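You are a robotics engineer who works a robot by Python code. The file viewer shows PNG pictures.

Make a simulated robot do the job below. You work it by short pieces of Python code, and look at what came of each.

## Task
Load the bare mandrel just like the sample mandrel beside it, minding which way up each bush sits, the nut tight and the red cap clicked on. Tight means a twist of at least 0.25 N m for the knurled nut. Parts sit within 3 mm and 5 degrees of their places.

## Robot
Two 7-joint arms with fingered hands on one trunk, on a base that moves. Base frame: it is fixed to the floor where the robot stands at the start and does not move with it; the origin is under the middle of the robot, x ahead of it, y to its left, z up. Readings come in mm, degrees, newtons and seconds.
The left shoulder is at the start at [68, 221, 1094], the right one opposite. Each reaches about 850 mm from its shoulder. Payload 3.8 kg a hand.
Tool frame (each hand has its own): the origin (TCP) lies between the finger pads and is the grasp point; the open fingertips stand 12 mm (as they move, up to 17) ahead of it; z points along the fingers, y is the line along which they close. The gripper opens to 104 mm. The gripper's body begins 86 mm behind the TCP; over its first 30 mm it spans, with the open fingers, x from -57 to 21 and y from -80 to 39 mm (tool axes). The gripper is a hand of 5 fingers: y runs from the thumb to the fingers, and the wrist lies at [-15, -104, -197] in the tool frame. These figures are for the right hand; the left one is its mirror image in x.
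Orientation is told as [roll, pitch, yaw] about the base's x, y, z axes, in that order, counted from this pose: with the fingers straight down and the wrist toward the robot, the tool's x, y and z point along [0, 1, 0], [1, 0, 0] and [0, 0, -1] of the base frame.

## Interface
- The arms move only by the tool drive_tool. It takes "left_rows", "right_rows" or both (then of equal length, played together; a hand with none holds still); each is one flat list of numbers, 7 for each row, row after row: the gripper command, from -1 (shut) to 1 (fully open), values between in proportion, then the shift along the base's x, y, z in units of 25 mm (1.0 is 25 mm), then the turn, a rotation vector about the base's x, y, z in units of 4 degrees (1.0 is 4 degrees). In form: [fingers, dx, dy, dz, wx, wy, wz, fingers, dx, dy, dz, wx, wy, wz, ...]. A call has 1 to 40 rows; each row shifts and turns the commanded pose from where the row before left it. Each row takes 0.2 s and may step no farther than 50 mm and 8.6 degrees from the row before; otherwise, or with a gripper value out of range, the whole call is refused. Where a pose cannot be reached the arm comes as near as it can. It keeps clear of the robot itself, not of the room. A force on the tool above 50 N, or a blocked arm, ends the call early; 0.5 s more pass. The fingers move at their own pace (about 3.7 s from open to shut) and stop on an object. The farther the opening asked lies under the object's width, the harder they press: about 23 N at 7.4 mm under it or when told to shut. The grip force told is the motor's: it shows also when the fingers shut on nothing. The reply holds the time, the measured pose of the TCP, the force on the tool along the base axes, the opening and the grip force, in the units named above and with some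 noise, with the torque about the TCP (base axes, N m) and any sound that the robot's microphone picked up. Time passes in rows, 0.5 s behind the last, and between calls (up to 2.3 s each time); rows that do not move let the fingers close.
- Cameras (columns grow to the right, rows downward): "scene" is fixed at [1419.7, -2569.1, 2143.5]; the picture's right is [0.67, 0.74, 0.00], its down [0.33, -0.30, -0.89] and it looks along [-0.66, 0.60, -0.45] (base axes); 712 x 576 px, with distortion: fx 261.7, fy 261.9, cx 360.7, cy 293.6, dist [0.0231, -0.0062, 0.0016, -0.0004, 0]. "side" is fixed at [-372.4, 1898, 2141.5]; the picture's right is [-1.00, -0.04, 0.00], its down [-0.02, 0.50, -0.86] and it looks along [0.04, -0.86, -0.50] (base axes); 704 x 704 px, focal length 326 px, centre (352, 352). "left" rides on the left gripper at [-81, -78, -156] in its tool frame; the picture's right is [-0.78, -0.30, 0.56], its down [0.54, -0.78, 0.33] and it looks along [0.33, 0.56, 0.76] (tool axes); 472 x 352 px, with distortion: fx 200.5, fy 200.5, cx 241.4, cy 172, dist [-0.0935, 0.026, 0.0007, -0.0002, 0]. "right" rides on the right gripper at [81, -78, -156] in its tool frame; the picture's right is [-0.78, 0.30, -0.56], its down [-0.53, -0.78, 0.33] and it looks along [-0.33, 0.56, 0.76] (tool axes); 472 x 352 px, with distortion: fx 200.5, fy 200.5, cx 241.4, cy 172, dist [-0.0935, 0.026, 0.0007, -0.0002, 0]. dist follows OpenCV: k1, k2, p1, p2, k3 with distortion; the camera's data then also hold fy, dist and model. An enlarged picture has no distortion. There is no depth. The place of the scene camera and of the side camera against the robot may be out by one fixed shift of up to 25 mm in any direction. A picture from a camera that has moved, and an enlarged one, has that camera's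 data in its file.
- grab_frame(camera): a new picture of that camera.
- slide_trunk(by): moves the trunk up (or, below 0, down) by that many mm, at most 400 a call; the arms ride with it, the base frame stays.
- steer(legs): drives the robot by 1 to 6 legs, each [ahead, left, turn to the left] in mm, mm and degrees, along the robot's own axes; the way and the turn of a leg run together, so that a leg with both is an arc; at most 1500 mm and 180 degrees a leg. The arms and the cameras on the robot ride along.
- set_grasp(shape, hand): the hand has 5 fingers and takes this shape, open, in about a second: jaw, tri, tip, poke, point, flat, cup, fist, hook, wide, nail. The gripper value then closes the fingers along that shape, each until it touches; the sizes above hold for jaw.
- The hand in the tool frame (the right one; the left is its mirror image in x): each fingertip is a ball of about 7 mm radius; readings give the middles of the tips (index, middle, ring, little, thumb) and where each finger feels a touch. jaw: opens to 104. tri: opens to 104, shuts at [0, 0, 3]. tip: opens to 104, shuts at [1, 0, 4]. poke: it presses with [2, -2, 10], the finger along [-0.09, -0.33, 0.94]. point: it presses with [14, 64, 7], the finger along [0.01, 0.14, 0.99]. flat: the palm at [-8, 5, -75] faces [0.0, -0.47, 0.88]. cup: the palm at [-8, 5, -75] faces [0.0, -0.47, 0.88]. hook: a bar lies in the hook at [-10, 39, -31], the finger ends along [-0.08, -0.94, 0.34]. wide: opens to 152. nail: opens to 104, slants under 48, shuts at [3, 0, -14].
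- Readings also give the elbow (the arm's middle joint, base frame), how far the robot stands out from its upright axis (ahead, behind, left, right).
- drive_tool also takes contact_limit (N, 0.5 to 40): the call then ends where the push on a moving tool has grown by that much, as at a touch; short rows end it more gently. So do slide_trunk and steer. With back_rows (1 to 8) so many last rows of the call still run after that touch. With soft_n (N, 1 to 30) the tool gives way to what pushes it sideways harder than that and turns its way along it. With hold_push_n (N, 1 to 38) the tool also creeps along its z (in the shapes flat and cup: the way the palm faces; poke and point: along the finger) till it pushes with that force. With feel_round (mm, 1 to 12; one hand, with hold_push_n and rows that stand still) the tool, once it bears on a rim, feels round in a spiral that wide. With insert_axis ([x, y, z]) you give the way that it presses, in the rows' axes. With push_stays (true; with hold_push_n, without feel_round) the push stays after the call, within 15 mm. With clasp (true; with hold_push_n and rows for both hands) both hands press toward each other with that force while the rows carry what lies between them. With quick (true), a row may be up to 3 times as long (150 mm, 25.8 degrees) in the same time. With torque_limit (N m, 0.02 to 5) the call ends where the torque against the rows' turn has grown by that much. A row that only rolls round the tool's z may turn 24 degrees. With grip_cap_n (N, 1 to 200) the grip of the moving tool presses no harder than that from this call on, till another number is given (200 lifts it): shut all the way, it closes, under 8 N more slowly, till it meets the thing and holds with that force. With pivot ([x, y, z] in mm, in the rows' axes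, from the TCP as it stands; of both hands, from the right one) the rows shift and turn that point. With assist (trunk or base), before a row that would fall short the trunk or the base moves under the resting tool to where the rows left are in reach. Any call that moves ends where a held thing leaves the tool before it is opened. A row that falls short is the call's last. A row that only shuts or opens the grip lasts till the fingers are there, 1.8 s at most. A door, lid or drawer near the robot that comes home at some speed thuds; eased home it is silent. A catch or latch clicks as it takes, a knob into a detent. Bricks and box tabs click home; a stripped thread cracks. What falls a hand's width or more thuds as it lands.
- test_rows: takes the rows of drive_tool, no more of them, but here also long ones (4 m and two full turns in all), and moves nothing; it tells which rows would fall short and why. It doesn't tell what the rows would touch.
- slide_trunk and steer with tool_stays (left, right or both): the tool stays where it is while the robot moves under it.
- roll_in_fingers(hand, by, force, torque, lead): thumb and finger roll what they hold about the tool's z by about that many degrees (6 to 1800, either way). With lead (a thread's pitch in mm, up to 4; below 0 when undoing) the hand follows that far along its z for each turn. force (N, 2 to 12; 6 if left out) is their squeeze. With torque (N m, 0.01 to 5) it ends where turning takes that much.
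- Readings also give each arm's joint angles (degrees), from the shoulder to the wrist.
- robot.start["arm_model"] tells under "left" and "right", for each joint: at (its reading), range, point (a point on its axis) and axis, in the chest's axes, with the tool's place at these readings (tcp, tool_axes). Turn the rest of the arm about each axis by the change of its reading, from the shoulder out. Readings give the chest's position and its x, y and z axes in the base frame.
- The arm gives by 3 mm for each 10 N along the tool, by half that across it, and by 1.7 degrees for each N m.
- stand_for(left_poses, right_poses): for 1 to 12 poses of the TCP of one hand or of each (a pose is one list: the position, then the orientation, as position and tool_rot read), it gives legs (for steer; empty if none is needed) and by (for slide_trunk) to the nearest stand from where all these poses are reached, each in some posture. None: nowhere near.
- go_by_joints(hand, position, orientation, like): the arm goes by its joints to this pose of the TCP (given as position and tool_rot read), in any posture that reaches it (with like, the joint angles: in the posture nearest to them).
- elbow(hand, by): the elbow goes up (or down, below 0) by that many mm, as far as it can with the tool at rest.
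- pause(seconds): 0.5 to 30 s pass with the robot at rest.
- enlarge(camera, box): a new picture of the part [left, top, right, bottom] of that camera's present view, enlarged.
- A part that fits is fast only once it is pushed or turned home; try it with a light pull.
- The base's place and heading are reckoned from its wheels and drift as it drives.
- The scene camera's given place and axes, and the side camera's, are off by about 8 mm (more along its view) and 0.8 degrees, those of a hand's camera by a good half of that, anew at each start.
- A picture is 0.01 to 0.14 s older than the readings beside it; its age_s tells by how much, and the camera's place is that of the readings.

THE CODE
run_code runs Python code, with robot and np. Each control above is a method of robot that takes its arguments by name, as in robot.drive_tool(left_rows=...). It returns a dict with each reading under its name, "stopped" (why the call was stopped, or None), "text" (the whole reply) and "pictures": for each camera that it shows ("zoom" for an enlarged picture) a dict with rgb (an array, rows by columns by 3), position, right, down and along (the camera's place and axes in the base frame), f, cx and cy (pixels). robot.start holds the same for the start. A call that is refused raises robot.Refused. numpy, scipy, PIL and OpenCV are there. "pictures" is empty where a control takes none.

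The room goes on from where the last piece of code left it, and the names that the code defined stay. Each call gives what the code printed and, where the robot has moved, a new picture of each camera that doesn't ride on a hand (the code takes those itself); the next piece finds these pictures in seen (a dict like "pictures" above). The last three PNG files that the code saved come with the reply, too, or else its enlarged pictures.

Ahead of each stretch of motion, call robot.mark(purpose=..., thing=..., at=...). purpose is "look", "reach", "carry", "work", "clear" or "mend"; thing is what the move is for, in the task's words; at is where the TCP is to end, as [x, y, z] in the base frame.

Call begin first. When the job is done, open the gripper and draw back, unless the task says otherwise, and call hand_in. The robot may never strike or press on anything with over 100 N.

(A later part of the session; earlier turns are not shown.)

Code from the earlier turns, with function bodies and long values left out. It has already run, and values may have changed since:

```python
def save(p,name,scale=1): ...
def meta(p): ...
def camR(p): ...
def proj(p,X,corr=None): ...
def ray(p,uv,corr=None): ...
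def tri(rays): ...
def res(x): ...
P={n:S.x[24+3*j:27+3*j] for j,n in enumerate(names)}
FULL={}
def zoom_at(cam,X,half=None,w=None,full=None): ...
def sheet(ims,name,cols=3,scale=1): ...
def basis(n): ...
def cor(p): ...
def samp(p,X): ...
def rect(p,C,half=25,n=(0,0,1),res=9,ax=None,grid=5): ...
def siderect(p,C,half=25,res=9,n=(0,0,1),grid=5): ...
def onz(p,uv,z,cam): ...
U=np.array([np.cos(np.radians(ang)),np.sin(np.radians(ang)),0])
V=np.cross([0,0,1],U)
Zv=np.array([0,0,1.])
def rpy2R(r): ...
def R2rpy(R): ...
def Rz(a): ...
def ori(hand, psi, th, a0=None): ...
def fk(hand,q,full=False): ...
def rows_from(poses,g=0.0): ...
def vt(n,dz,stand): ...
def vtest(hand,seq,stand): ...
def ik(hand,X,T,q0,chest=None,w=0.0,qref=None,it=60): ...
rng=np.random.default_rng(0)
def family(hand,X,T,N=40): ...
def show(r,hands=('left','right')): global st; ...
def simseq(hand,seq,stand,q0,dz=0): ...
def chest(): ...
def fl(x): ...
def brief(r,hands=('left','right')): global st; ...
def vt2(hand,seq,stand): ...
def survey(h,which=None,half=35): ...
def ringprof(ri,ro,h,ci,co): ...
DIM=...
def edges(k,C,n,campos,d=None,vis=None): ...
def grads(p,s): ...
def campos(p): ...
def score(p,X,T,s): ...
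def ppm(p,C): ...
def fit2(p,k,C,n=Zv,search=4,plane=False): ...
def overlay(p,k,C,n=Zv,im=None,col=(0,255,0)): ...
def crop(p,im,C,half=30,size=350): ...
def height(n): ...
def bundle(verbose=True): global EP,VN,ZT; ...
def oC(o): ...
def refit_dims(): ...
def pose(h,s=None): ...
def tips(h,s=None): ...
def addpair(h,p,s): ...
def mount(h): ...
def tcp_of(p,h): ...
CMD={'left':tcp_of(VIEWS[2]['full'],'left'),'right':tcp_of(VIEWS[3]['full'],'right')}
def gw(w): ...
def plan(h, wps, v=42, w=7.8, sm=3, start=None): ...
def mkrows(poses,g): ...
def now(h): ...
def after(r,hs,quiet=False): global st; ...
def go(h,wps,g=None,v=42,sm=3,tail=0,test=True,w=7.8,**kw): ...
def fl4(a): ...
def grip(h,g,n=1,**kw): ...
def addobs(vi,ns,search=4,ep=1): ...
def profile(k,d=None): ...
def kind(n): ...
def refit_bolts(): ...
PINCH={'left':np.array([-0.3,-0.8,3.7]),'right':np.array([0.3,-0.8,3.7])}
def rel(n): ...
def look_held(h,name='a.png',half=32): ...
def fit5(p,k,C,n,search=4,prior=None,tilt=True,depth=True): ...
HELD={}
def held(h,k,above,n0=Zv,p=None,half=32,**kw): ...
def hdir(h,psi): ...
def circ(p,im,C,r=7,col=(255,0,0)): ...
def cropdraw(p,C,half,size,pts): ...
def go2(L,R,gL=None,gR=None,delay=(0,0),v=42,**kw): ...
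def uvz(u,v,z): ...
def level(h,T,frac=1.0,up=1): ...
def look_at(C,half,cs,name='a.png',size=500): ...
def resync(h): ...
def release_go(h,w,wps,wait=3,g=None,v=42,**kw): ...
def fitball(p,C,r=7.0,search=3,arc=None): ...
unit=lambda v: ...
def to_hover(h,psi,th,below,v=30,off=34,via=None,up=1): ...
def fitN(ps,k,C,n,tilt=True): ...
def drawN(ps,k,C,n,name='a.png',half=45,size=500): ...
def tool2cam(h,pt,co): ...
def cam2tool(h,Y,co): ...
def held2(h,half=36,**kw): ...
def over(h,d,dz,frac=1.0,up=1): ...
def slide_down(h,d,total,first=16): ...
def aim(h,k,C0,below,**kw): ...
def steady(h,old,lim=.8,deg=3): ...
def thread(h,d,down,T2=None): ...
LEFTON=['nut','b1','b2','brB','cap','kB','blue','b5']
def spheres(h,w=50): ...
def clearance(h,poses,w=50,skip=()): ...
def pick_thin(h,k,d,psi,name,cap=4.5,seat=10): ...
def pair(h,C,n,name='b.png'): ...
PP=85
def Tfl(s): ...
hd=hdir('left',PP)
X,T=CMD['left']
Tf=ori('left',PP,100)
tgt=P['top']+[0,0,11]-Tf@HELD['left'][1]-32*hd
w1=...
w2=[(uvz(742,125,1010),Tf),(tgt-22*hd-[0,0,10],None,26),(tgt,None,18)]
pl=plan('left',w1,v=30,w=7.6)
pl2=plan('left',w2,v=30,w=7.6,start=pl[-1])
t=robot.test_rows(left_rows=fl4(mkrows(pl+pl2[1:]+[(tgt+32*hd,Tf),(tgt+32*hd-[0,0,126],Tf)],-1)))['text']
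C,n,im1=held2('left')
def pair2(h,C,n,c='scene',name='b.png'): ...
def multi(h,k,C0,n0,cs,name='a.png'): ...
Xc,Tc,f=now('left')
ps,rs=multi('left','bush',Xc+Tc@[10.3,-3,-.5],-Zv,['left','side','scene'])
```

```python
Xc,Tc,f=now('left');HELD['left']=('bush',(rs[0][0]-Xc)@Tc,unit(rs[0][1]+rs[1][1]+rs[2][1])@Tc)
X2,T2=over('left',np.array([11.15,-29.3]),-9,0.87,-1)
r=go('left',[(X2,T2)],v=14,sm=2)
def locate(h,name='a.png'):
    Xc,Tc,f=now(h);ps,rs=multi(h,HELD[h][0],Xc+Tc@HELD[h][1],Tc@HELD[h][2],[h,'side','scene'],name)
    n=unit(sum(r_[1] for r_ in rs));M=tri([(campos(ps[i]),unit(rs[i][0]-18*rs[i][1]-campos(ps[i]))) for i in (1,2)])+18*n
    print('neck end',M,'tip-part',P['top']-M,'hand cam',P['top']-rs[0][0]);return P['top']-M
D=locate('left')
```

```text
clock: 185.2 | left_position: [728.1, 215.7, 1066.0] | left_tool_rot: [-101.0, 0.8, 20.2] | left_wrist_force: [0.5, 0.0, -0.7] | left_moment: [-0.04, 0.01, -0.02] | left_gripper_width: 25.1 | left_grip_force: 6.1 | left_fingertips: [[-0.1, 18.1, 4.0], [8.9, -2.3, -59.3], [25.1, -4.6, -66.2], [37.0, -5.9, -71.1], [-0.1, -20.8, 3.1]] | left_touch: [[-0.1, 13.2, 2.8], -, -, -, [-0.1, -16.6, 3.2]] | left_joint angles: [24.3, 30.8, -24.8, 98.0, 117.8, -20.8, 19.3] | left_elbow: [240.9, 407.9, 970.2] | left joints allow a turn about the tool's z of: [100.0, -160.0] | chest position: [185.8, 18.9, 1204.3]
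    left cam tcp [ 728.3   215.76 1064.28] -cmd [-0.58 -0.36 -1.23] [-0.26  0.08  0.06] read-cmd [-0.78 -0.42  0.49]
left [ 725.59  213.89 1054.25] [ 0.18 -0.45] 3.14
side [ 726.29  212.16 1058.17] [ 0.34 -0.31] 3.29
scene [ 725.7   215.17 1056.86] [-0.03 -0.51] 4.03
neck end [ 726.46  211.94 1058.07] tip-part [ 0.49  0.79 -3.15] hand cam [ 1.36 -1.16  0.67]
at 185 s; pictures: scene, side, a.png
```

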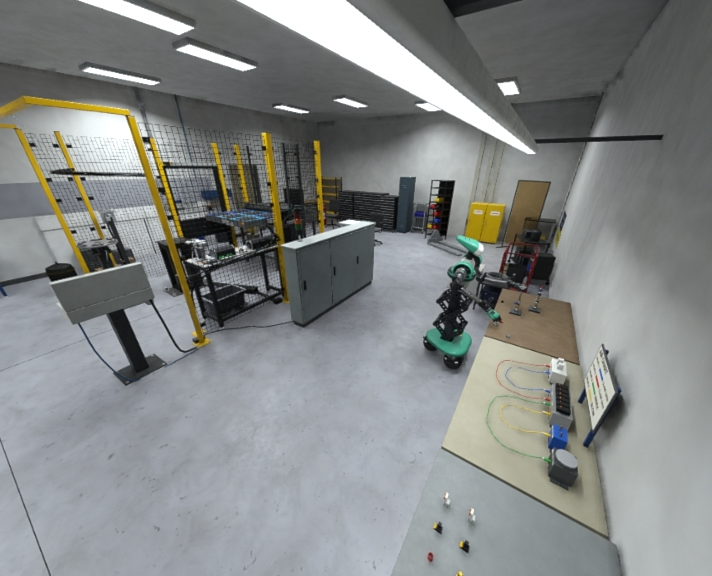

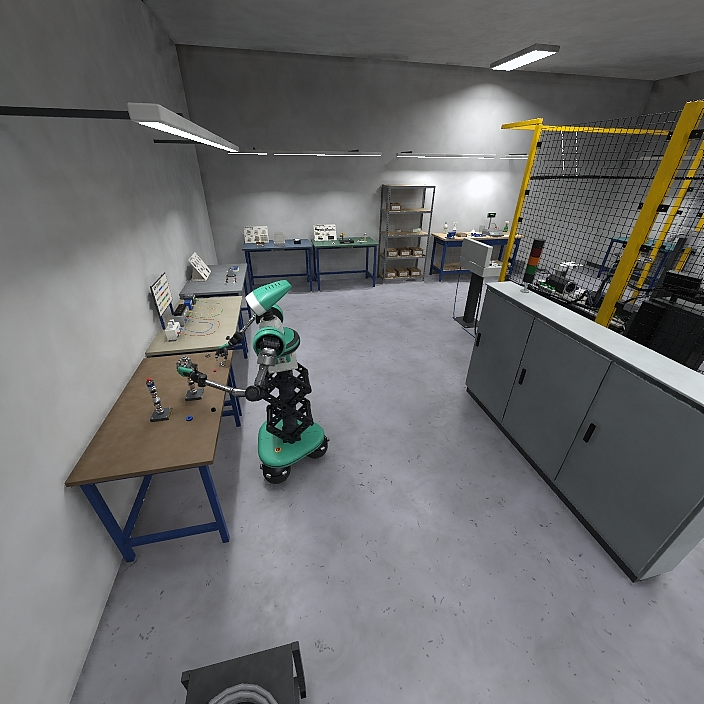

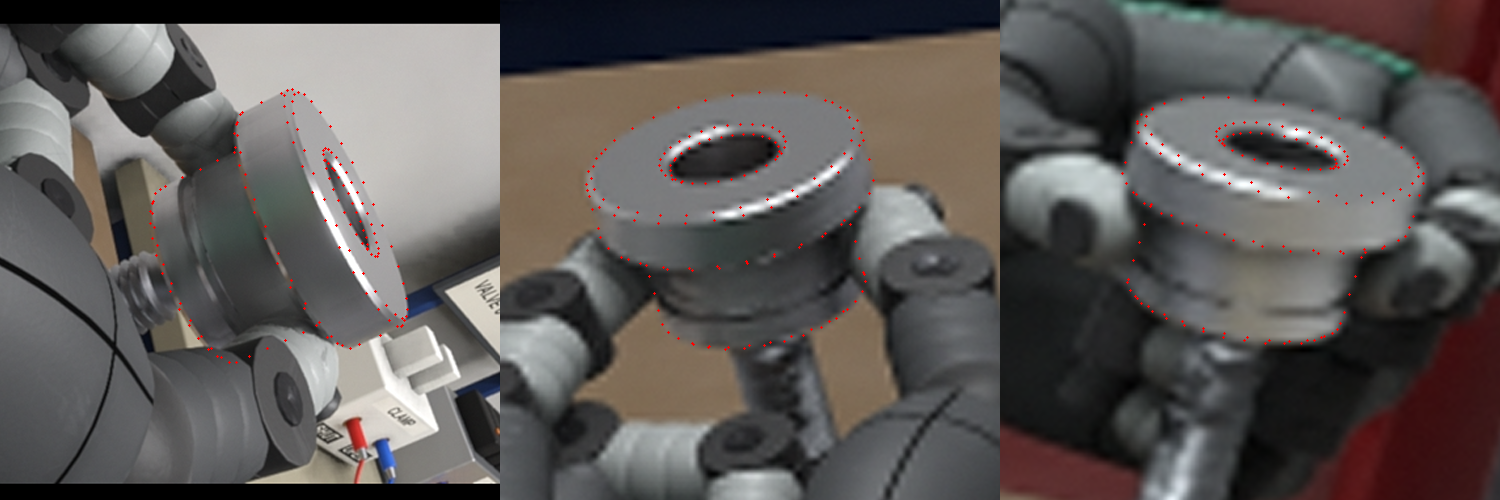

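```python
X,T=CMD['left'];d=np.array([0.5,0.5,0])
r=go('left',[(X+d+[0,0,-2],None),(X+d+[0,0,-33],None)],v=5,sm=1,contact_limit=2.5)
D=locate('left')
```

```text
clock: 187.3 | left_position: [728.5, 217.0, 1031.9] | left_tool_rot: [-100.8, 0.7, 20.2] | left_wrist_force: [-1.1, -0.9, -0.2] | left_moment: [0.03, 0.01, 0.0] | left_gripper_width: 25.0 | left_grip_force: 6.8 | left_fingertips: [[-0.1, 18.1, 4.0], [8.9, -2.3, -59.3], [25.1, -4.6, -66.2], [37.0, -5.9, -71.1], [-1.5, -20.5, 3.3]] | left_touch: [[-0.7, 12.9, 2.9], -, -, -, [0.1, -15.9, 2.8]] | left_joint angles: [21.2, 25.8, -21.5, 93.8, 119.2, -25.3, 11.7] | left_elbow: [237.1, 383.1, 950.2] | left joints allow a turn about the tool's z of: [90.0, -150.0] | chest position: [185.8, 19.0, 1204.3]
    left cam tcp [ 729.59  216.77 1031.58] -cmd [ 0.21  0.15 -0.93] [-0.08  0.03 -0.01] read-cmd [-0.88  0.38 -0.61]
left [ 726.67  215.09 1021.83] [-0.74 -0.71] 2.87
side [ 727.27  212.22 1026.53] [-0.64 -1.04] 3.26
scene [ 726.43  216.41 1024.9 ] [-1.1  -0.53] 3.84
neck end [ 727.4   212.21 1026.48] tip-part [-0.45  0.51 28.44] hand cam [ 0.28 -2.37 33.09]
at 187 s; pictures: scene, side, a.png
```

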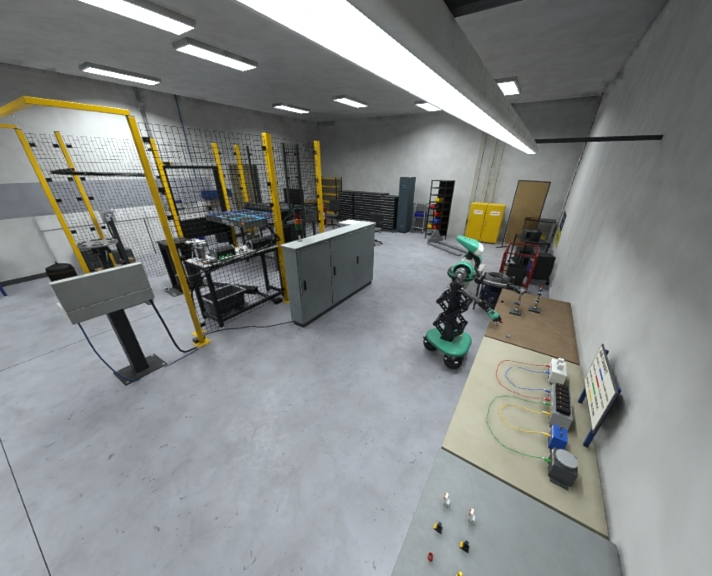

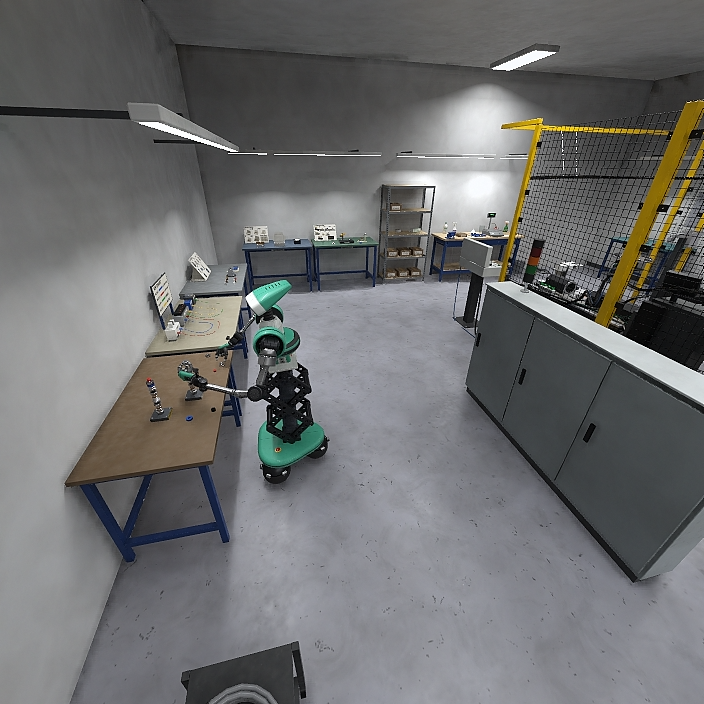

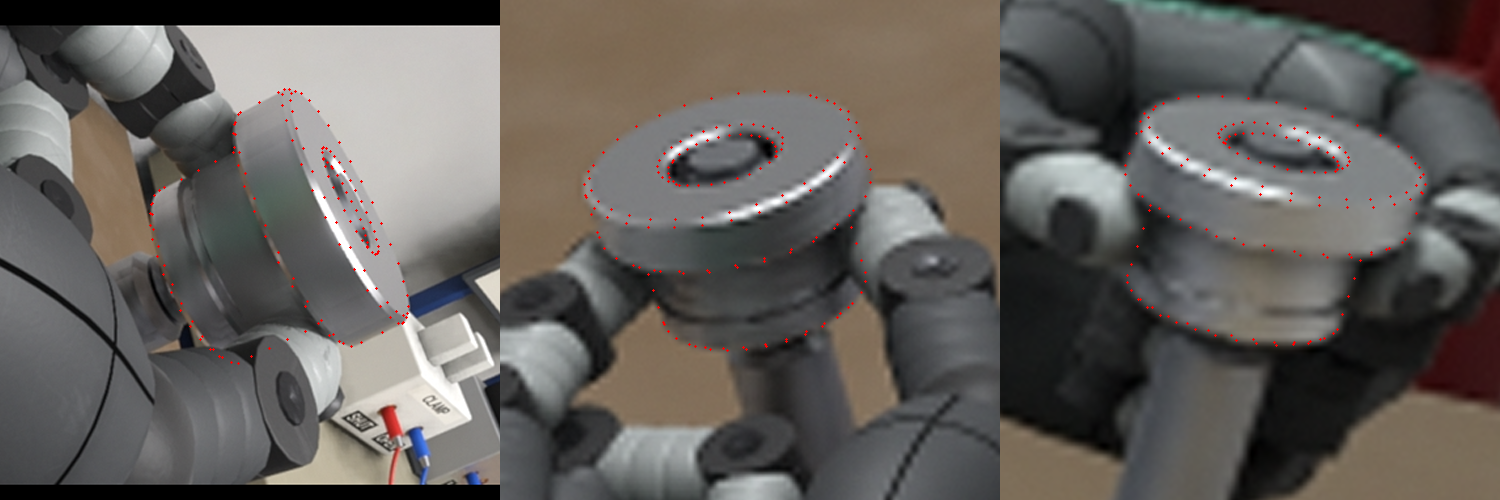

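```python
X,T=CMD['left'];d=np.array([-.6,0.2,0])
r=go('left',[(X+d+[0,0,-2],None),(X+d+[0,0,-86],None)],v=5,sm=1,contact_limit=2.8)
D=locate('left')
ps=look_at(np.r_[P['top'][:2],935],70,['side','scene'],name='b.png')
```

```text
clock: 191.4 | left_position: [728.2, 216.3, 945.2] | left_tool_rot: [-100.8, 0.7, 20.2] | left_wrist_force: [-0.6, -0.5, -1.0] | left_moment: [0.02, 0.0, -0.02] | left_gripper_width: 25.0 | left_grip_force: 6.2 | left_fingertips: [[-0.1, 18.1, 4.0], [8.9, -2.3, -59.3], [25.1, -4.6, -66.2], [37.0, -5.9, -71.1], [-1.5, -20.5, 3.3]] | left_touch: [[-0.5, 13.4, 2.7], -, -, -, [-0.4, -16.6, 2.6]] | left_joint angles: [17.6, 15.7, -15.6, 80.1, 124.3, -36.1, -6.8] | left_elbow: [239.6, 337.9, 933.5] | left joints allow a turn about the tool's z of: [60.0, -130.0] | chest position: [185.9, 18.9, 1203.9]
    left cam tcp [729.4  215.46 946.38] -cmd [ 0.62 -1.36 -0.14] [-0.01  0.05 -0.04] read-cmd [-0.58 -0.52 -1.31]
left [726.62 213.65 936.54] [-0.58 -0.74] 2.47
side [727.45 211.6  940.38] [-0.48 -0.84] 2.7
scene [726.17 215.29 939.88] [-0.84 -1.15] 3.28
neck end [726.85 212.54 941.05] tip-part [  0.09   0.19 113.87] hand cam [  0.33  -0.93 118.38]
at 191 s; pictures: scene, side, a.png, b.png
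```

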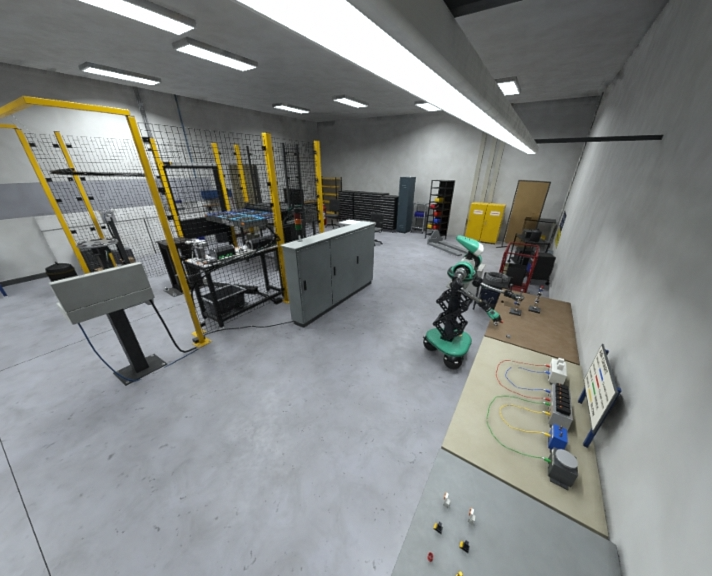

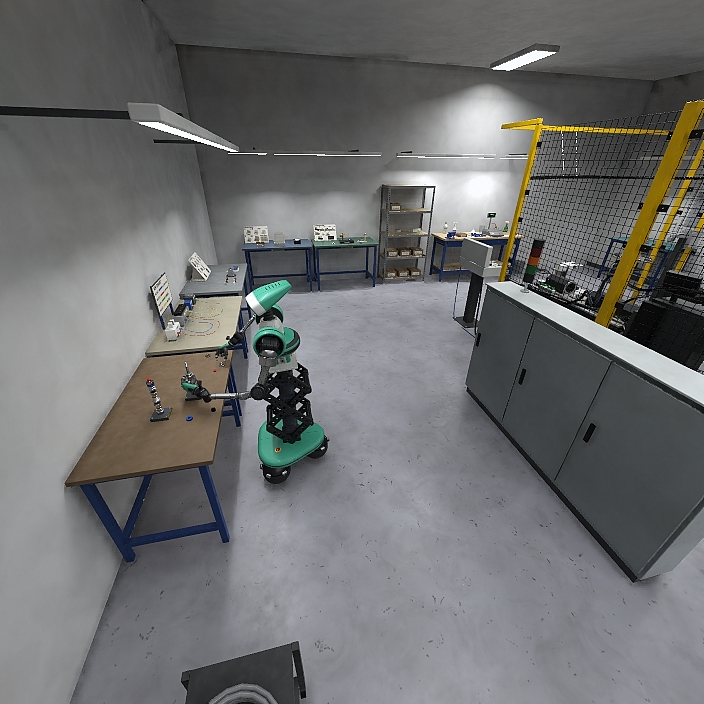

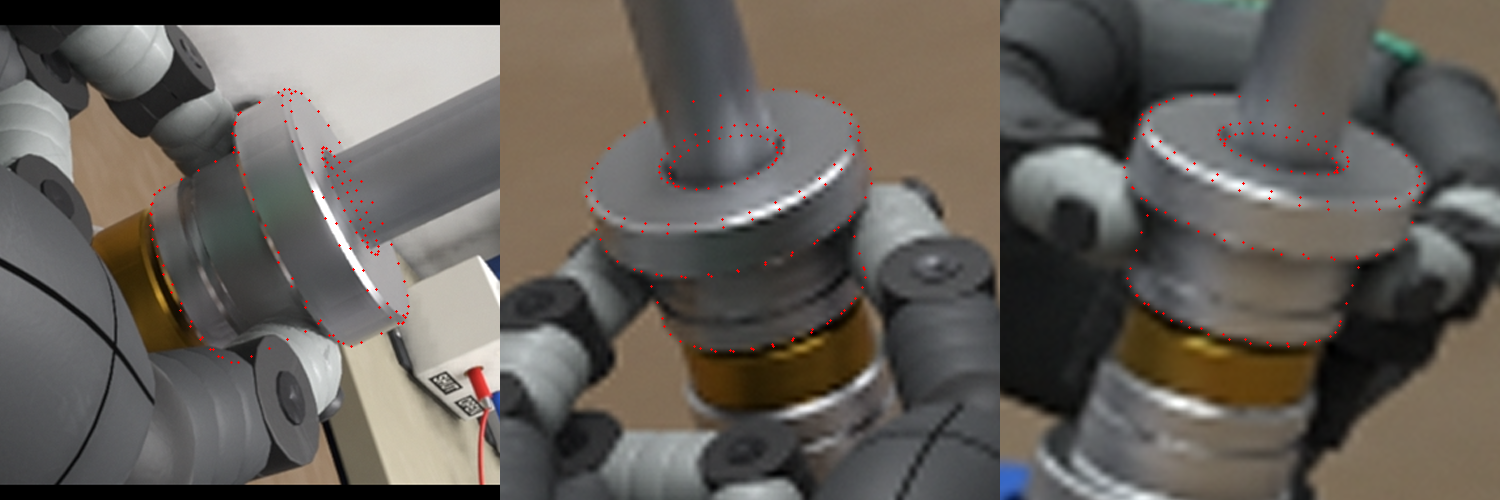

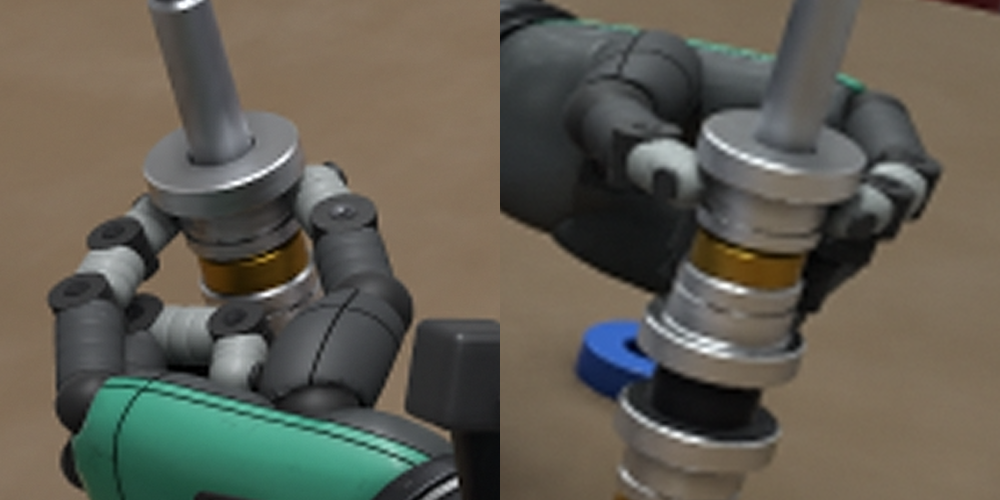

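```python
STACK=968
X,T=CMD['left'];hd=hdir('left',85)
T2=ori('left',62,35);G=P['kB']-[0,0,6]-T2@PINCH['left']
wps=[(X-42*hd,None,16),(uvz(690,150,925),ori('left',78,58)),(G+[0,0,55],T2),(G+[0,0,26],None,20)]
print(clearance('left',plan('left',wps+[(G,None)]),skip=['kB']))
robot.mark(purpose='clear',thing='fourth bush',at=fl(G+[0,0,26]))
r=release_go('left',54,wps,wait=3,g=gw(44))
d=aim('left','black',P['kB'],6)
```

```text
{'table': (2, 0), 'top': (13, 1)}
clock: 196.7 | left_position: [541.6, 355.7, 823.7] | left_tool_rot: [-35.2, -0.1, 43.3] | left_wrist_force: [-0.7, -1.0, 0.2] | left_moment: [0.0, 0.0, -0.01] | left_gripper_width: 43.4 | left_grip_force: 0.0 | left_fingertips: [[0.0, 29.1, 4.4], [8.8, -4.2, -47.2], [24.1, -6.6, -54.5], [37.2, -8.1, -62.3], [0.1, -30.8, 3.1]] | left_joint angles: [-19.1, 55.8, -9.2, 125.9, 13.0, -40.5, 90.5] | left_elbow: [70.9, 461.9, 1039.2] | left joints allow a turn about the tool's z of: [330.0, -120.0] | chest position: [185.6, 18.3, 1206.1]
    left cam tcp [541.45 354.66 823.16] -cmd [-1.28 -1.08  0.11] [ 0.01 -0.26  0.07] read-cmd [-1.13 -0.04  0.65]
part [540.87 353.78 802.09] vs map [-1.22 -0.01  1.09] score 4.01 move [  0.05   1.07 -25.31]
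at 197 s; pictures: scene, side, b.png
```

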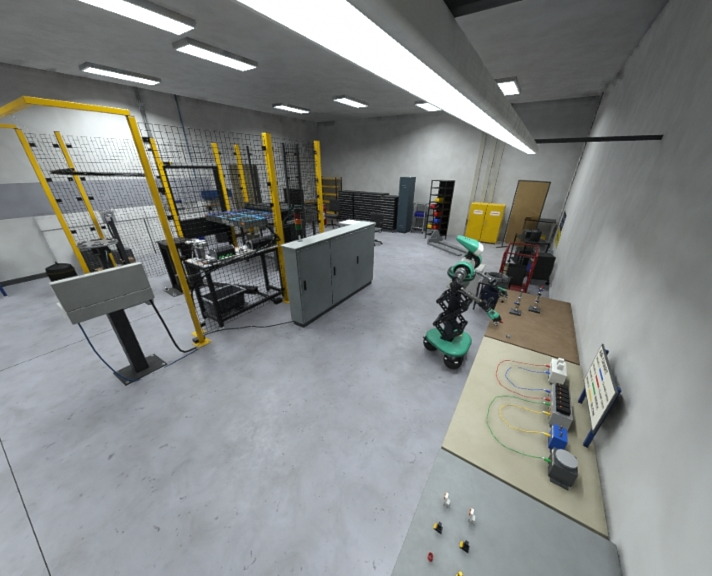

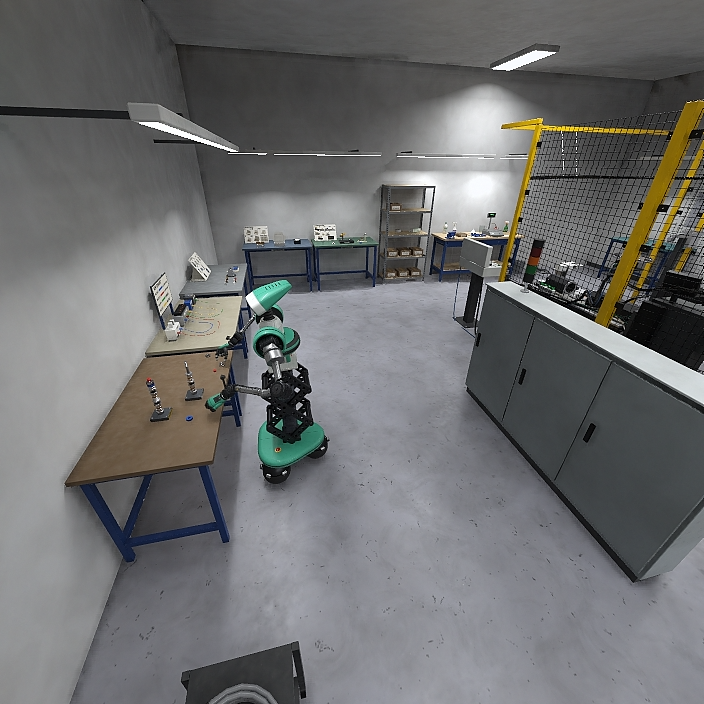

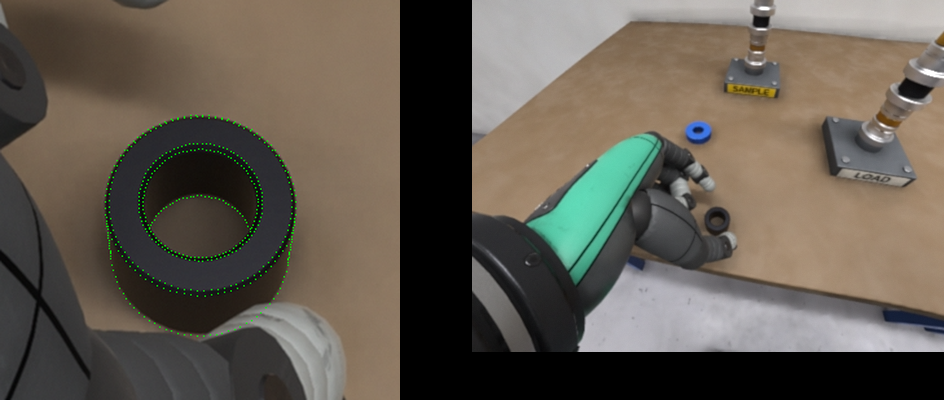

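```python
DIM['black']=[v*1.008 for v in DIM['black']];DIM['black'][2]=18
X,T=CMD['left'];d=d+[.4,.2,-1.0];LEFTON.remove('kB')
robot.mark(purpose='reach',thing='black spacer',at=fl(X+d))
r=go('left',[(X+d,None)],v=14,sm=2)
r=grip('left',-1,grip_cap_n=4)
C,n,im0=held('left','black',6,half=28);Xc,Tc,f=now('left');e=Xc+Tc@PINCH['left']-C;print('pinch-part',e,e@hdir('left',62))
sheet([im0],'a.png',cols=1)
assert abs(e@hdir('left',62))<1.3 and -9<e[2]<-3 and np.degrees(np.linalg.norm(n[:2]))<3
X,T=CMD['left']
robot.mark(purpose='carry',thing='black spacer',at=fl(np.r_[P['top'][:2],STACK+14]))
r=to_hover('left',68,35,18,v=32,via=[(X+12*U+[0,0,16],None,10)])
C,n,im1=held2('left',half=28);sheet([im0,im1],'a.png',cols=2)
D=pair('left',C,n)
```

```text
clock: 197.9 | left_position: [542.8, 355.8, 796.7] | left_tool_rot: [-35.2, 0.0, 43.3] | left_wrist_force: [-0.6, -0.2, -0.4] | left_moment: [-0.01, -0.01, 0.01] | left_gripper_width: 43.4 | left_grip_force: 0.1 | left_fingertips: [[0.0, 29.1, 4.4], [8.8, -4.2, -47.2], [24.1, -6.6, -54.5], [37.2, -8.1, -62.3], [0.1, -30.8, 3.1]] | left_joint angles: [-18.0, 52.7, -11.9, 121.5, 10.8, -37.5, 89.2] | left_elbow: [71.0, 452.1, 1022.6] | left joints allow a turn about the tool's z of: [330.0, -130.0] | chest position: [185.6, 18.4, 1206.1]
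    left cam tcp [540.9  356.55 796.09] -cmd [-2.27 -0.47 -0.64] [ 0.01 -0.21  0.06] read-cmd [-0.38 -1.22 -0.04]
clock: 199.6 | left_position: [542.8, 355.8, 797.2] | left_tool_rot: [-35.2, 0.0, 43.3] | left_wrist_force: [-0.2, -0.5, 0.0] | left_mean force: [-0.11, 0.07, -0.03] | left_moment: [0.01, 0.04, -0.02] | left_gripper_width: 20.5 | left_grip_force: 4.4 | left_fingertips: [[-0.8, 17.5, 3.5], [9.1, -3.4, -52.1], [25.3, -7.3, -59.3], [36.3, -7.6, -65.7], [-0.6, -20.2, 2.8]] | left_touch: [[0.1, 12.0, 4.0], -, -, -, [-0.2, -14.9, 3.2]] | left_joint angles: [-18.0, 52.8, -11.8, 121.6, 10.8, -37.6, 89.2] | left_elbow: [72.1, 452.1, 1023.4] | left joints allow a turn about the tool's z of: [330.0, -130.0] | chest position: [185.6, 18.4, 1206.1]
    left cam tcp [540.94 356.5  796.58] -cmd [-2.24 -0.52 -0.16] [ 0.02 -0.19  0.07] read-cmd [-0.38 -1.22  0.46]
held black top centre in tool [-2.73 -3.05 -1.9 ] axis(base) deg [-0.52  0.04] score 3.69 C [539.49 353.57 799.7 ]
pinch-part [ 0.82  0.98 -4.87] -0.14952668775630878
clock: 203.1 | left_position: [708.7, 241.3, 1079.5] | left_tool_rot: [-34.4, 0.1, 37.4] | left_wrist_force: [-0.1, -0.3, -0.7] | left_moment: [0.02, -0.02, 0.02] | left_gripper_width: 20.3 | left_grip_force: 3.9 | left_fingertips: [[-0.8, 17.5, 3.5], [8.4, -3.3, -55.5], [24.9, -6.0, -61.7], [35.6, -7.2, -66.9], [-0.6, -20.2, 2.8]] | left_touch: [[0.0, 12.0, 3.4], -, -, -, [-0.7, -13.6, 2.8]] | left_joint angles: [50.2, 30.2, -31.7, 115.1, 32.3, -88.5, 78.5] | left_elbow: [326.0, 423.9, 1037.2] | left joints allow a turn about the tool's z of: [230.0, -100.0] | chest position: [186.6, 20.0, 1205.3]
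    left cam tcp [ 707.75  241.73 1080.46] -cmd [-0.31 -0.8   1.67] [0.25 0.09 0.06] read-cmd [ 0.64 -1.23  0.71]
held black in tool [-2.72 -3.04 -1.65] moved [0.01 0.01 0.26] turned [-0.61  0.27  0.42] axis(base) [-0.33 -0.92] score 4.26 C [ 706.14  238.85 1083.36]
hand cam: tip [ 726.42  212.87 1054.92] 3.67 tip-part [ 20.28 -25.98 -28.44]
side tip-part [ 23.41 -24.91 -32.18] mismatch [ 3.39  3.06 -2.15] 1.16 tipfit [-0.04 -0.03  0.  ]
scene tip-part [ 20.1  -26.06 -27.06] mismatch [0.09 0.3  1.46] 2.6 tipfit [0.37 0.14 0.13]
at 203 s; pictures: scene, side, a.png, b.png
```

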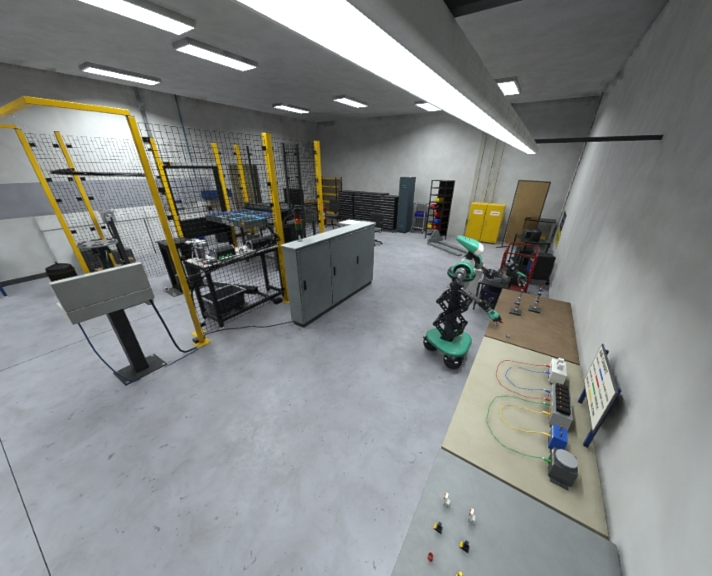

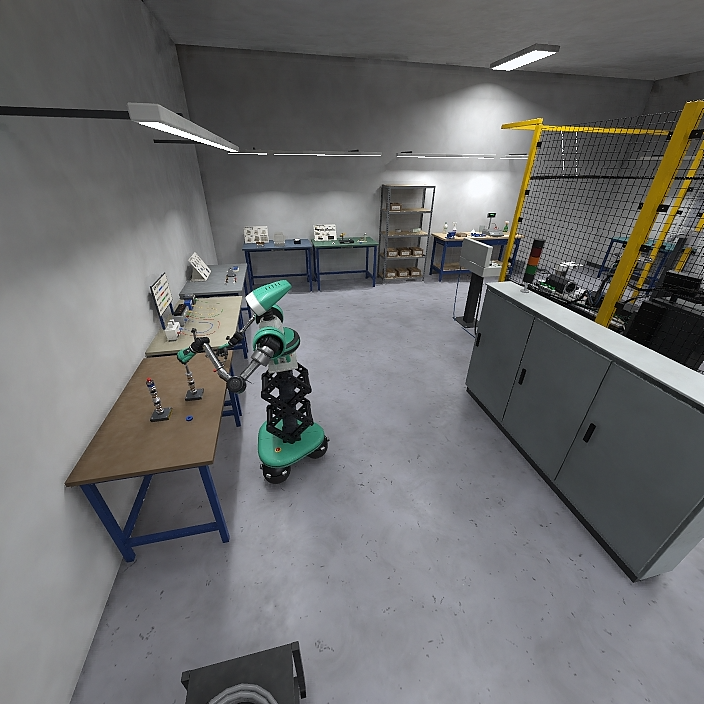

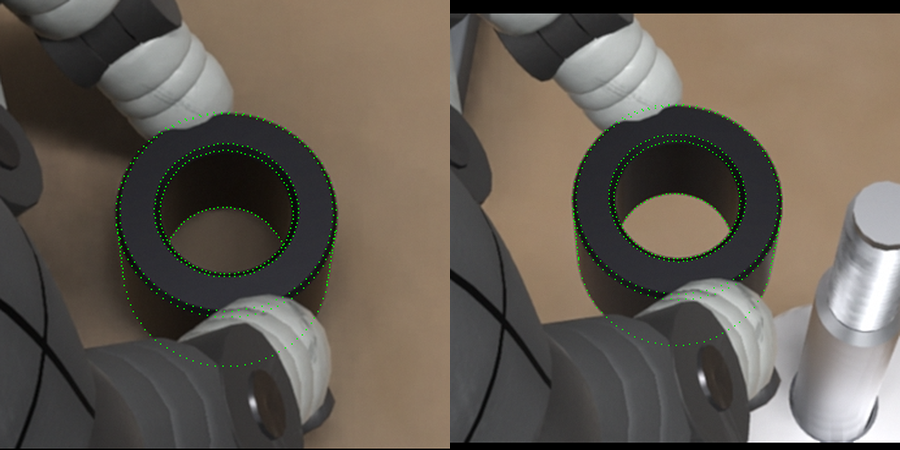

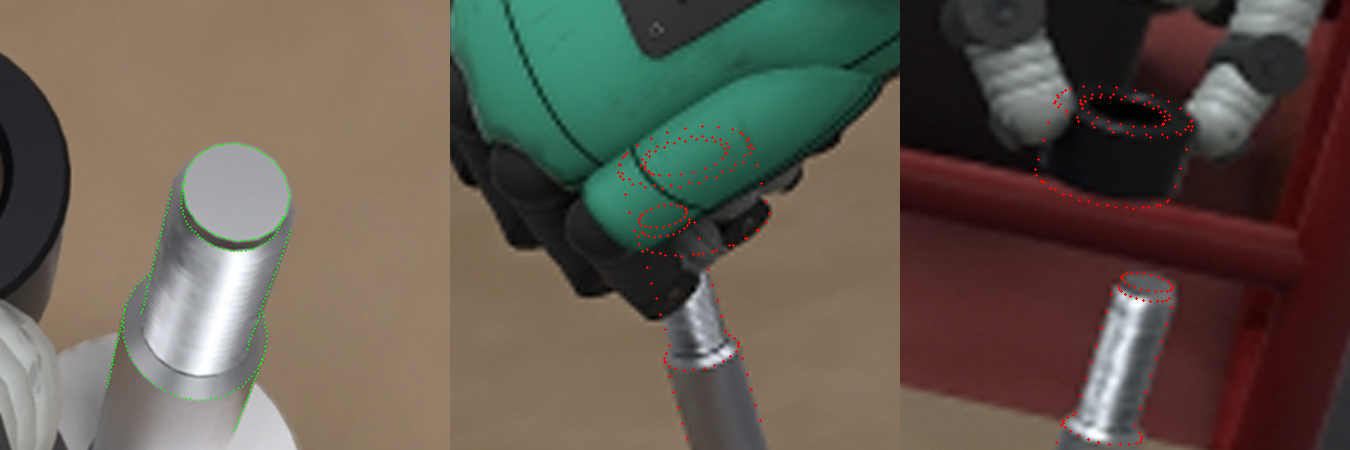

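```python
r=thread('left',[19.9,-26.2],37)
C,n,im1=held2('left',half=28)
D=pair('left',C,n)
dd=(D[0]+D[2])/2
assert np.linalg.norm(dd[:2])<2.1 and np.linalg.norm(D[2]-D[0])<3
tot=P['top'][2]-dd[2]-(STACK+18)-1;print(tot)
r=slide_down('left',dd,tot,first=18)
C,n,im1=held2('left',half=28)
ps=look_at(C-[0,0,20],55,['left','side','scene'])
```

```text
clock: 205.6 | left_position: [727.3, 216.2, 1042.1] | left_tool_rot: [-34.6, -0.1, 37.5] | left_wrist_force: [-0.3, -0.4, -0.3] | left_moment: [0.01, -0.03, -0.03] | left_gripper_width: 20.3 | left_grip_force: 4.3 | left_fingertips: [[-0.8, 17.5, 3.5], [8.4, -3.3, -55.5], [24.9, -6.0, -61.7], [35.6, -7.2, -66.9], [-0.6, -20.2, 2.8]] | left_touch: [[0.5, 11.6, 3.2], -, -, -, [0.1, -13.8, 3.2]] | left_joint angles: [48.9, 27.1, -37.0, 111.0, 26.8, -83.6, 80.6] | left_elbow: [335.8, 405.8, 1027.0] | left joints allow a turn about the tool's z of: [220.0, -100.0] | chest position: [186.4, 20.1, 1205.7]
    left cam tcp [ 728.51  215.97 1042.13] -cmd [ 0.55 -0.37  0.34] [ 0.17 -0.06  0.11] read-cmd [-0.66 -0.13  0.31]
held black in tool [-3.06 -3.33 -2.25] moved [-0.34 -0.29 -0.61] turned [ 0.27  0.27 -0.19] axis(base) [-0.06 -0.85] score 3.76 C [ 726.62  212.96 1045.72]
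hand cam: tip [ 726.49  213.02 1054.92] 4.06 tip-part [-0.12  0.06  9.2 ]
side tip-part [2.66 0.99 5.95] mismatch [ 3.08  2.61 -1.87] 1.25 tipfit [-0.23 -0.04 -0.18]
scene tip-part [-0.35 -0.03  9.55] mismatch [-0.26 -0.31  0.39] 2.06 tipfit [0.33 0.21 0.33]
58.54620991245474
clock: 207.2 | left_position: [727.2, 216.1, 1025.1] | left_tool_rot: [-34.6, -0.1, 37.5] | left_wrist_force: [0.7, -0.3, -0.1] | left_moment: [-0.03, -0.01, -0.04] | left_gripper_width: 20.4 | left_grip_force: 4.4 | left_fingertips: [[-0.8, 17.5, 3.5], [8.4, -3.3, -55.5], [24.9, -6.0, -61.7], [35.6, -7.2, -66.9], [-0.6, -20.2, 2.8]] | left_touch: [[-0.2, 12.6, 4.1], -, -, -, [-1.1, -14.3, 3.2]] | left_joint angles: [46.7, 27.6, -37.4, 110.9, 25.6, -81.4, 80.7] | left_elbow: [329.6, 407.0, 1019.7] | left joints allow a turn about the tool's z of: [220.0, -110.0] | chest position: [186.4, 20.0, 1205.7]
    left cam tcp [ 727.68  215.66 1024.45] -cmd [-0.04 -0.69  0.66] [ 0.15 -0.02  0.08] read-cmd [-0.52 -0.25  1.31]
clock: 208.9 | left_position: [728.0, 215.5, 983.1] | left_tool_rot: [-34.6, -0.1, 37.5] | left_wrist_force: [0.3, 0.8, -0.4] | left_moment: [0.01, 0.01, -0.01] | left_gripper_width: 20.3 | left_grip_force: 3.7 | left_fingertips: [[-0.8, 17.5, 3.5], [8.4, -3.3, -55.5], [24.9, -6.0, -61.7], [35.6, -7.2, -66.9], [-0.9, -20.1, 3.1]] | left_touch: [[0.2, 12.9, 4.3], -, -, -, [-1.5, -13.4, 2.8]] | left_joint angles: [42.2, 28.1, -38.8, 109.8, 22.3, -76.1, 81.2] | left_elbow: [312.0, 405.6, 1005.9] | left joints allow a turn about the tool's z of: [60.0, -110.0] | chest position: [186.4, 20.1, 1205.7]
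    left cam tcp [727.35 215.48 983.85] -cmd [-0.37 -0.87  0.61] [0.05 0.03 0.08] read-cmd [ 0.28 -0.85 -0.14]
held black in tool [-3.51 -3.4  -2.89] moved [-0.45 -0.07 -0.64] turned [ 0.39 -0.33 -0.27] axis(base) [ 0.21 -0.19] score 3.15 C [725.41 212.43 988.23]
at 209 s; pictures: scene, side, b.png, a.png
```

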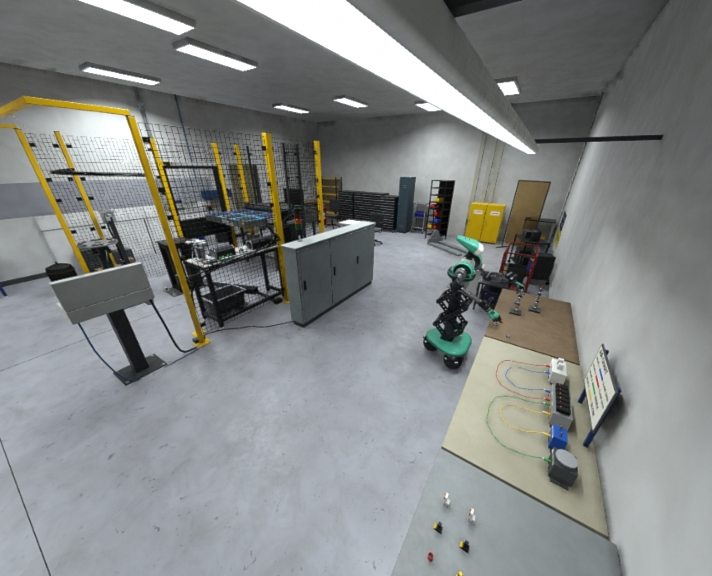

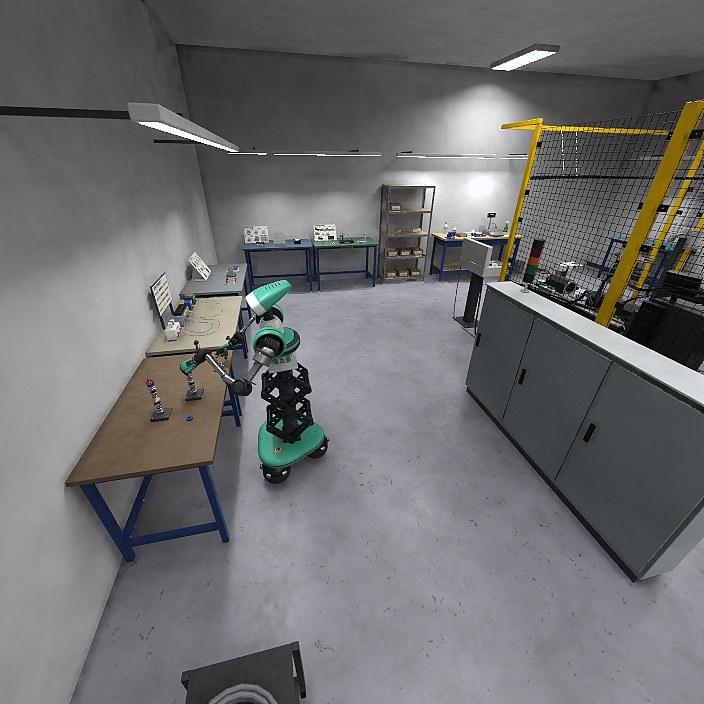

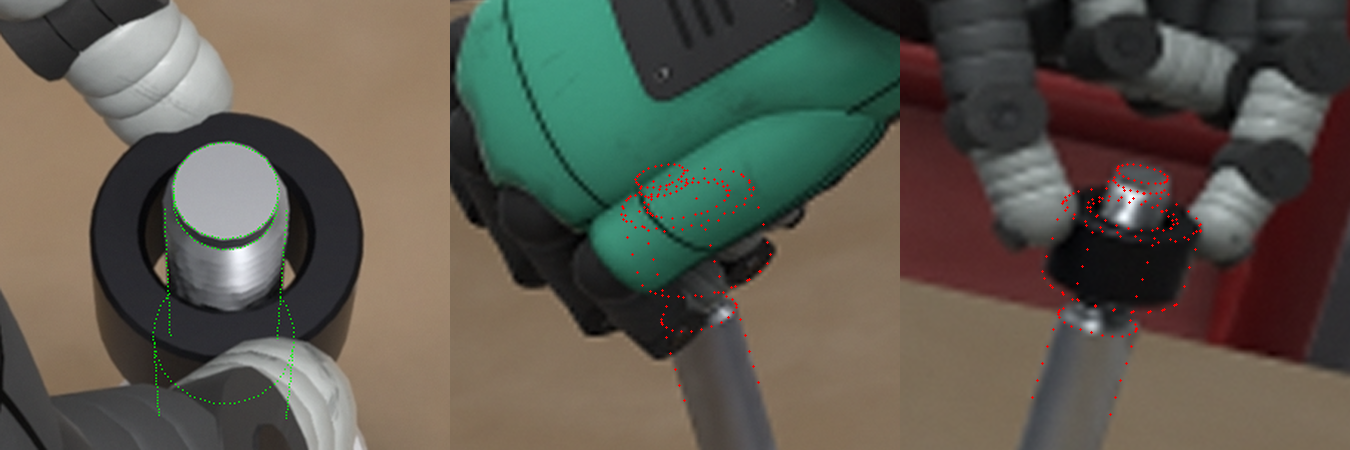

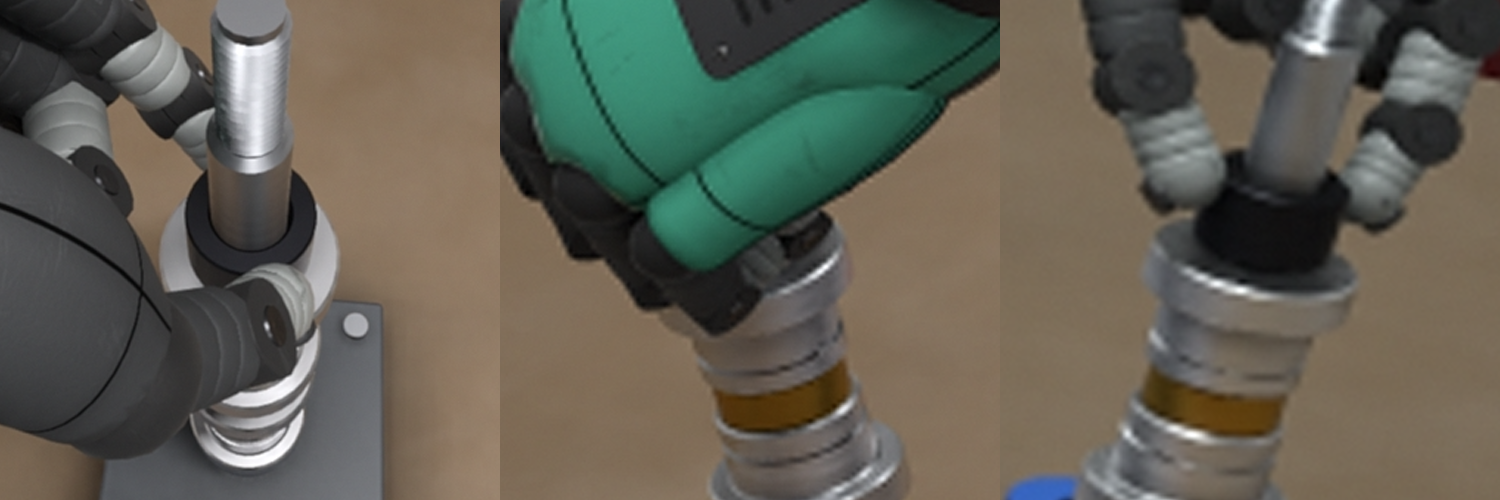

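```python
STACK=986
X,T=CMD['left'];hd=hdir('left',68)
T2=ori('left',68,10);G=P['blue']-[0,0,1.5]-T2@PINCH['left']
wps=[(X-38*hd+[0,0,3],None,16),(uvz(735,130,960),ori('left',68,28)),(G+[0,0,50],T2),(G+[0,0,22],None,20)]
print(clearance('left',plan('left',wps+[(G,None)]),skip=['blue']))
Tt=ori('left',85,10)
t=robot.test_rows(left_rows=rows_from([(X,T)]+[(w[0],T if i==0 else T2) for i,w in enumerate(wps)]+[(G,T2),(P['top']+[0,0,22]+40*V,Tt),(P['top']+[0,0,22],Tt),(P['top']-[0,0,30],Tt)]))['text'];print(t);assert t.startswith('every')
robot.mark(purpose='clear',thing='black spacer',at=fl(G+[0,0,22]))
r=release_go('left',53,wps,wait=4)
d=aim('right','bush',P['b1'],7)
```

```text
{'table': (-1, 0), 'top': (13, 1)}
every row is in reach
left fingertips at the last pose, as now bent (base frame): [[743.0, 218.0, 1021.0], [718.0, 229.0, 1077.0], [709.0, 243.0, 1082.0], [704.0, 254.0, 1085.0], [709.0, 204.0, 1022.0]]
clock: 213.9 | left_position: [655.8, 441.0, 816.0] | left_tool_rot: [-9.9, 0.0, 37.3] | left_wrist_force: [-1.2, 0.8, -0.1] | left_moment: [0.01, -0.02, -0.04] | left_gripper_width: 53.4 | left_grip_force: 0.0 | left_fingertips: [[0.3, 32.6, 3.9], [9.5, -4.2, -47.0], [25.0, -7.1, -55.8], [36.7, -7.9, -62.0], [-0.6, -35.5, 3.1]] | left_joint angles: [29.5, 49.0, -36.4, 97.2, 27.1, -61.2, 61.4] | left_elbow: [217.3, 470.4, 1025.0] | left joints allow a turn about the tool's z of: [130.0, -130.0] | chest position: [186.5, 20.2, 1205.1]
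    left cam tcp [654.46 439.56 816.63] -cmd [-2.28 -0.68 -0.45] [0.11 0.13 0.  ] read-cmd [-0.94  0.76 -1.09]
part [ 692.19 -163.15  810.9 ] vs map [ 0.78  0.   -0.41] score 4.03 move [  0.22   1.24 -28.62]
at 214 s; pictures: scene, side, b.png
```

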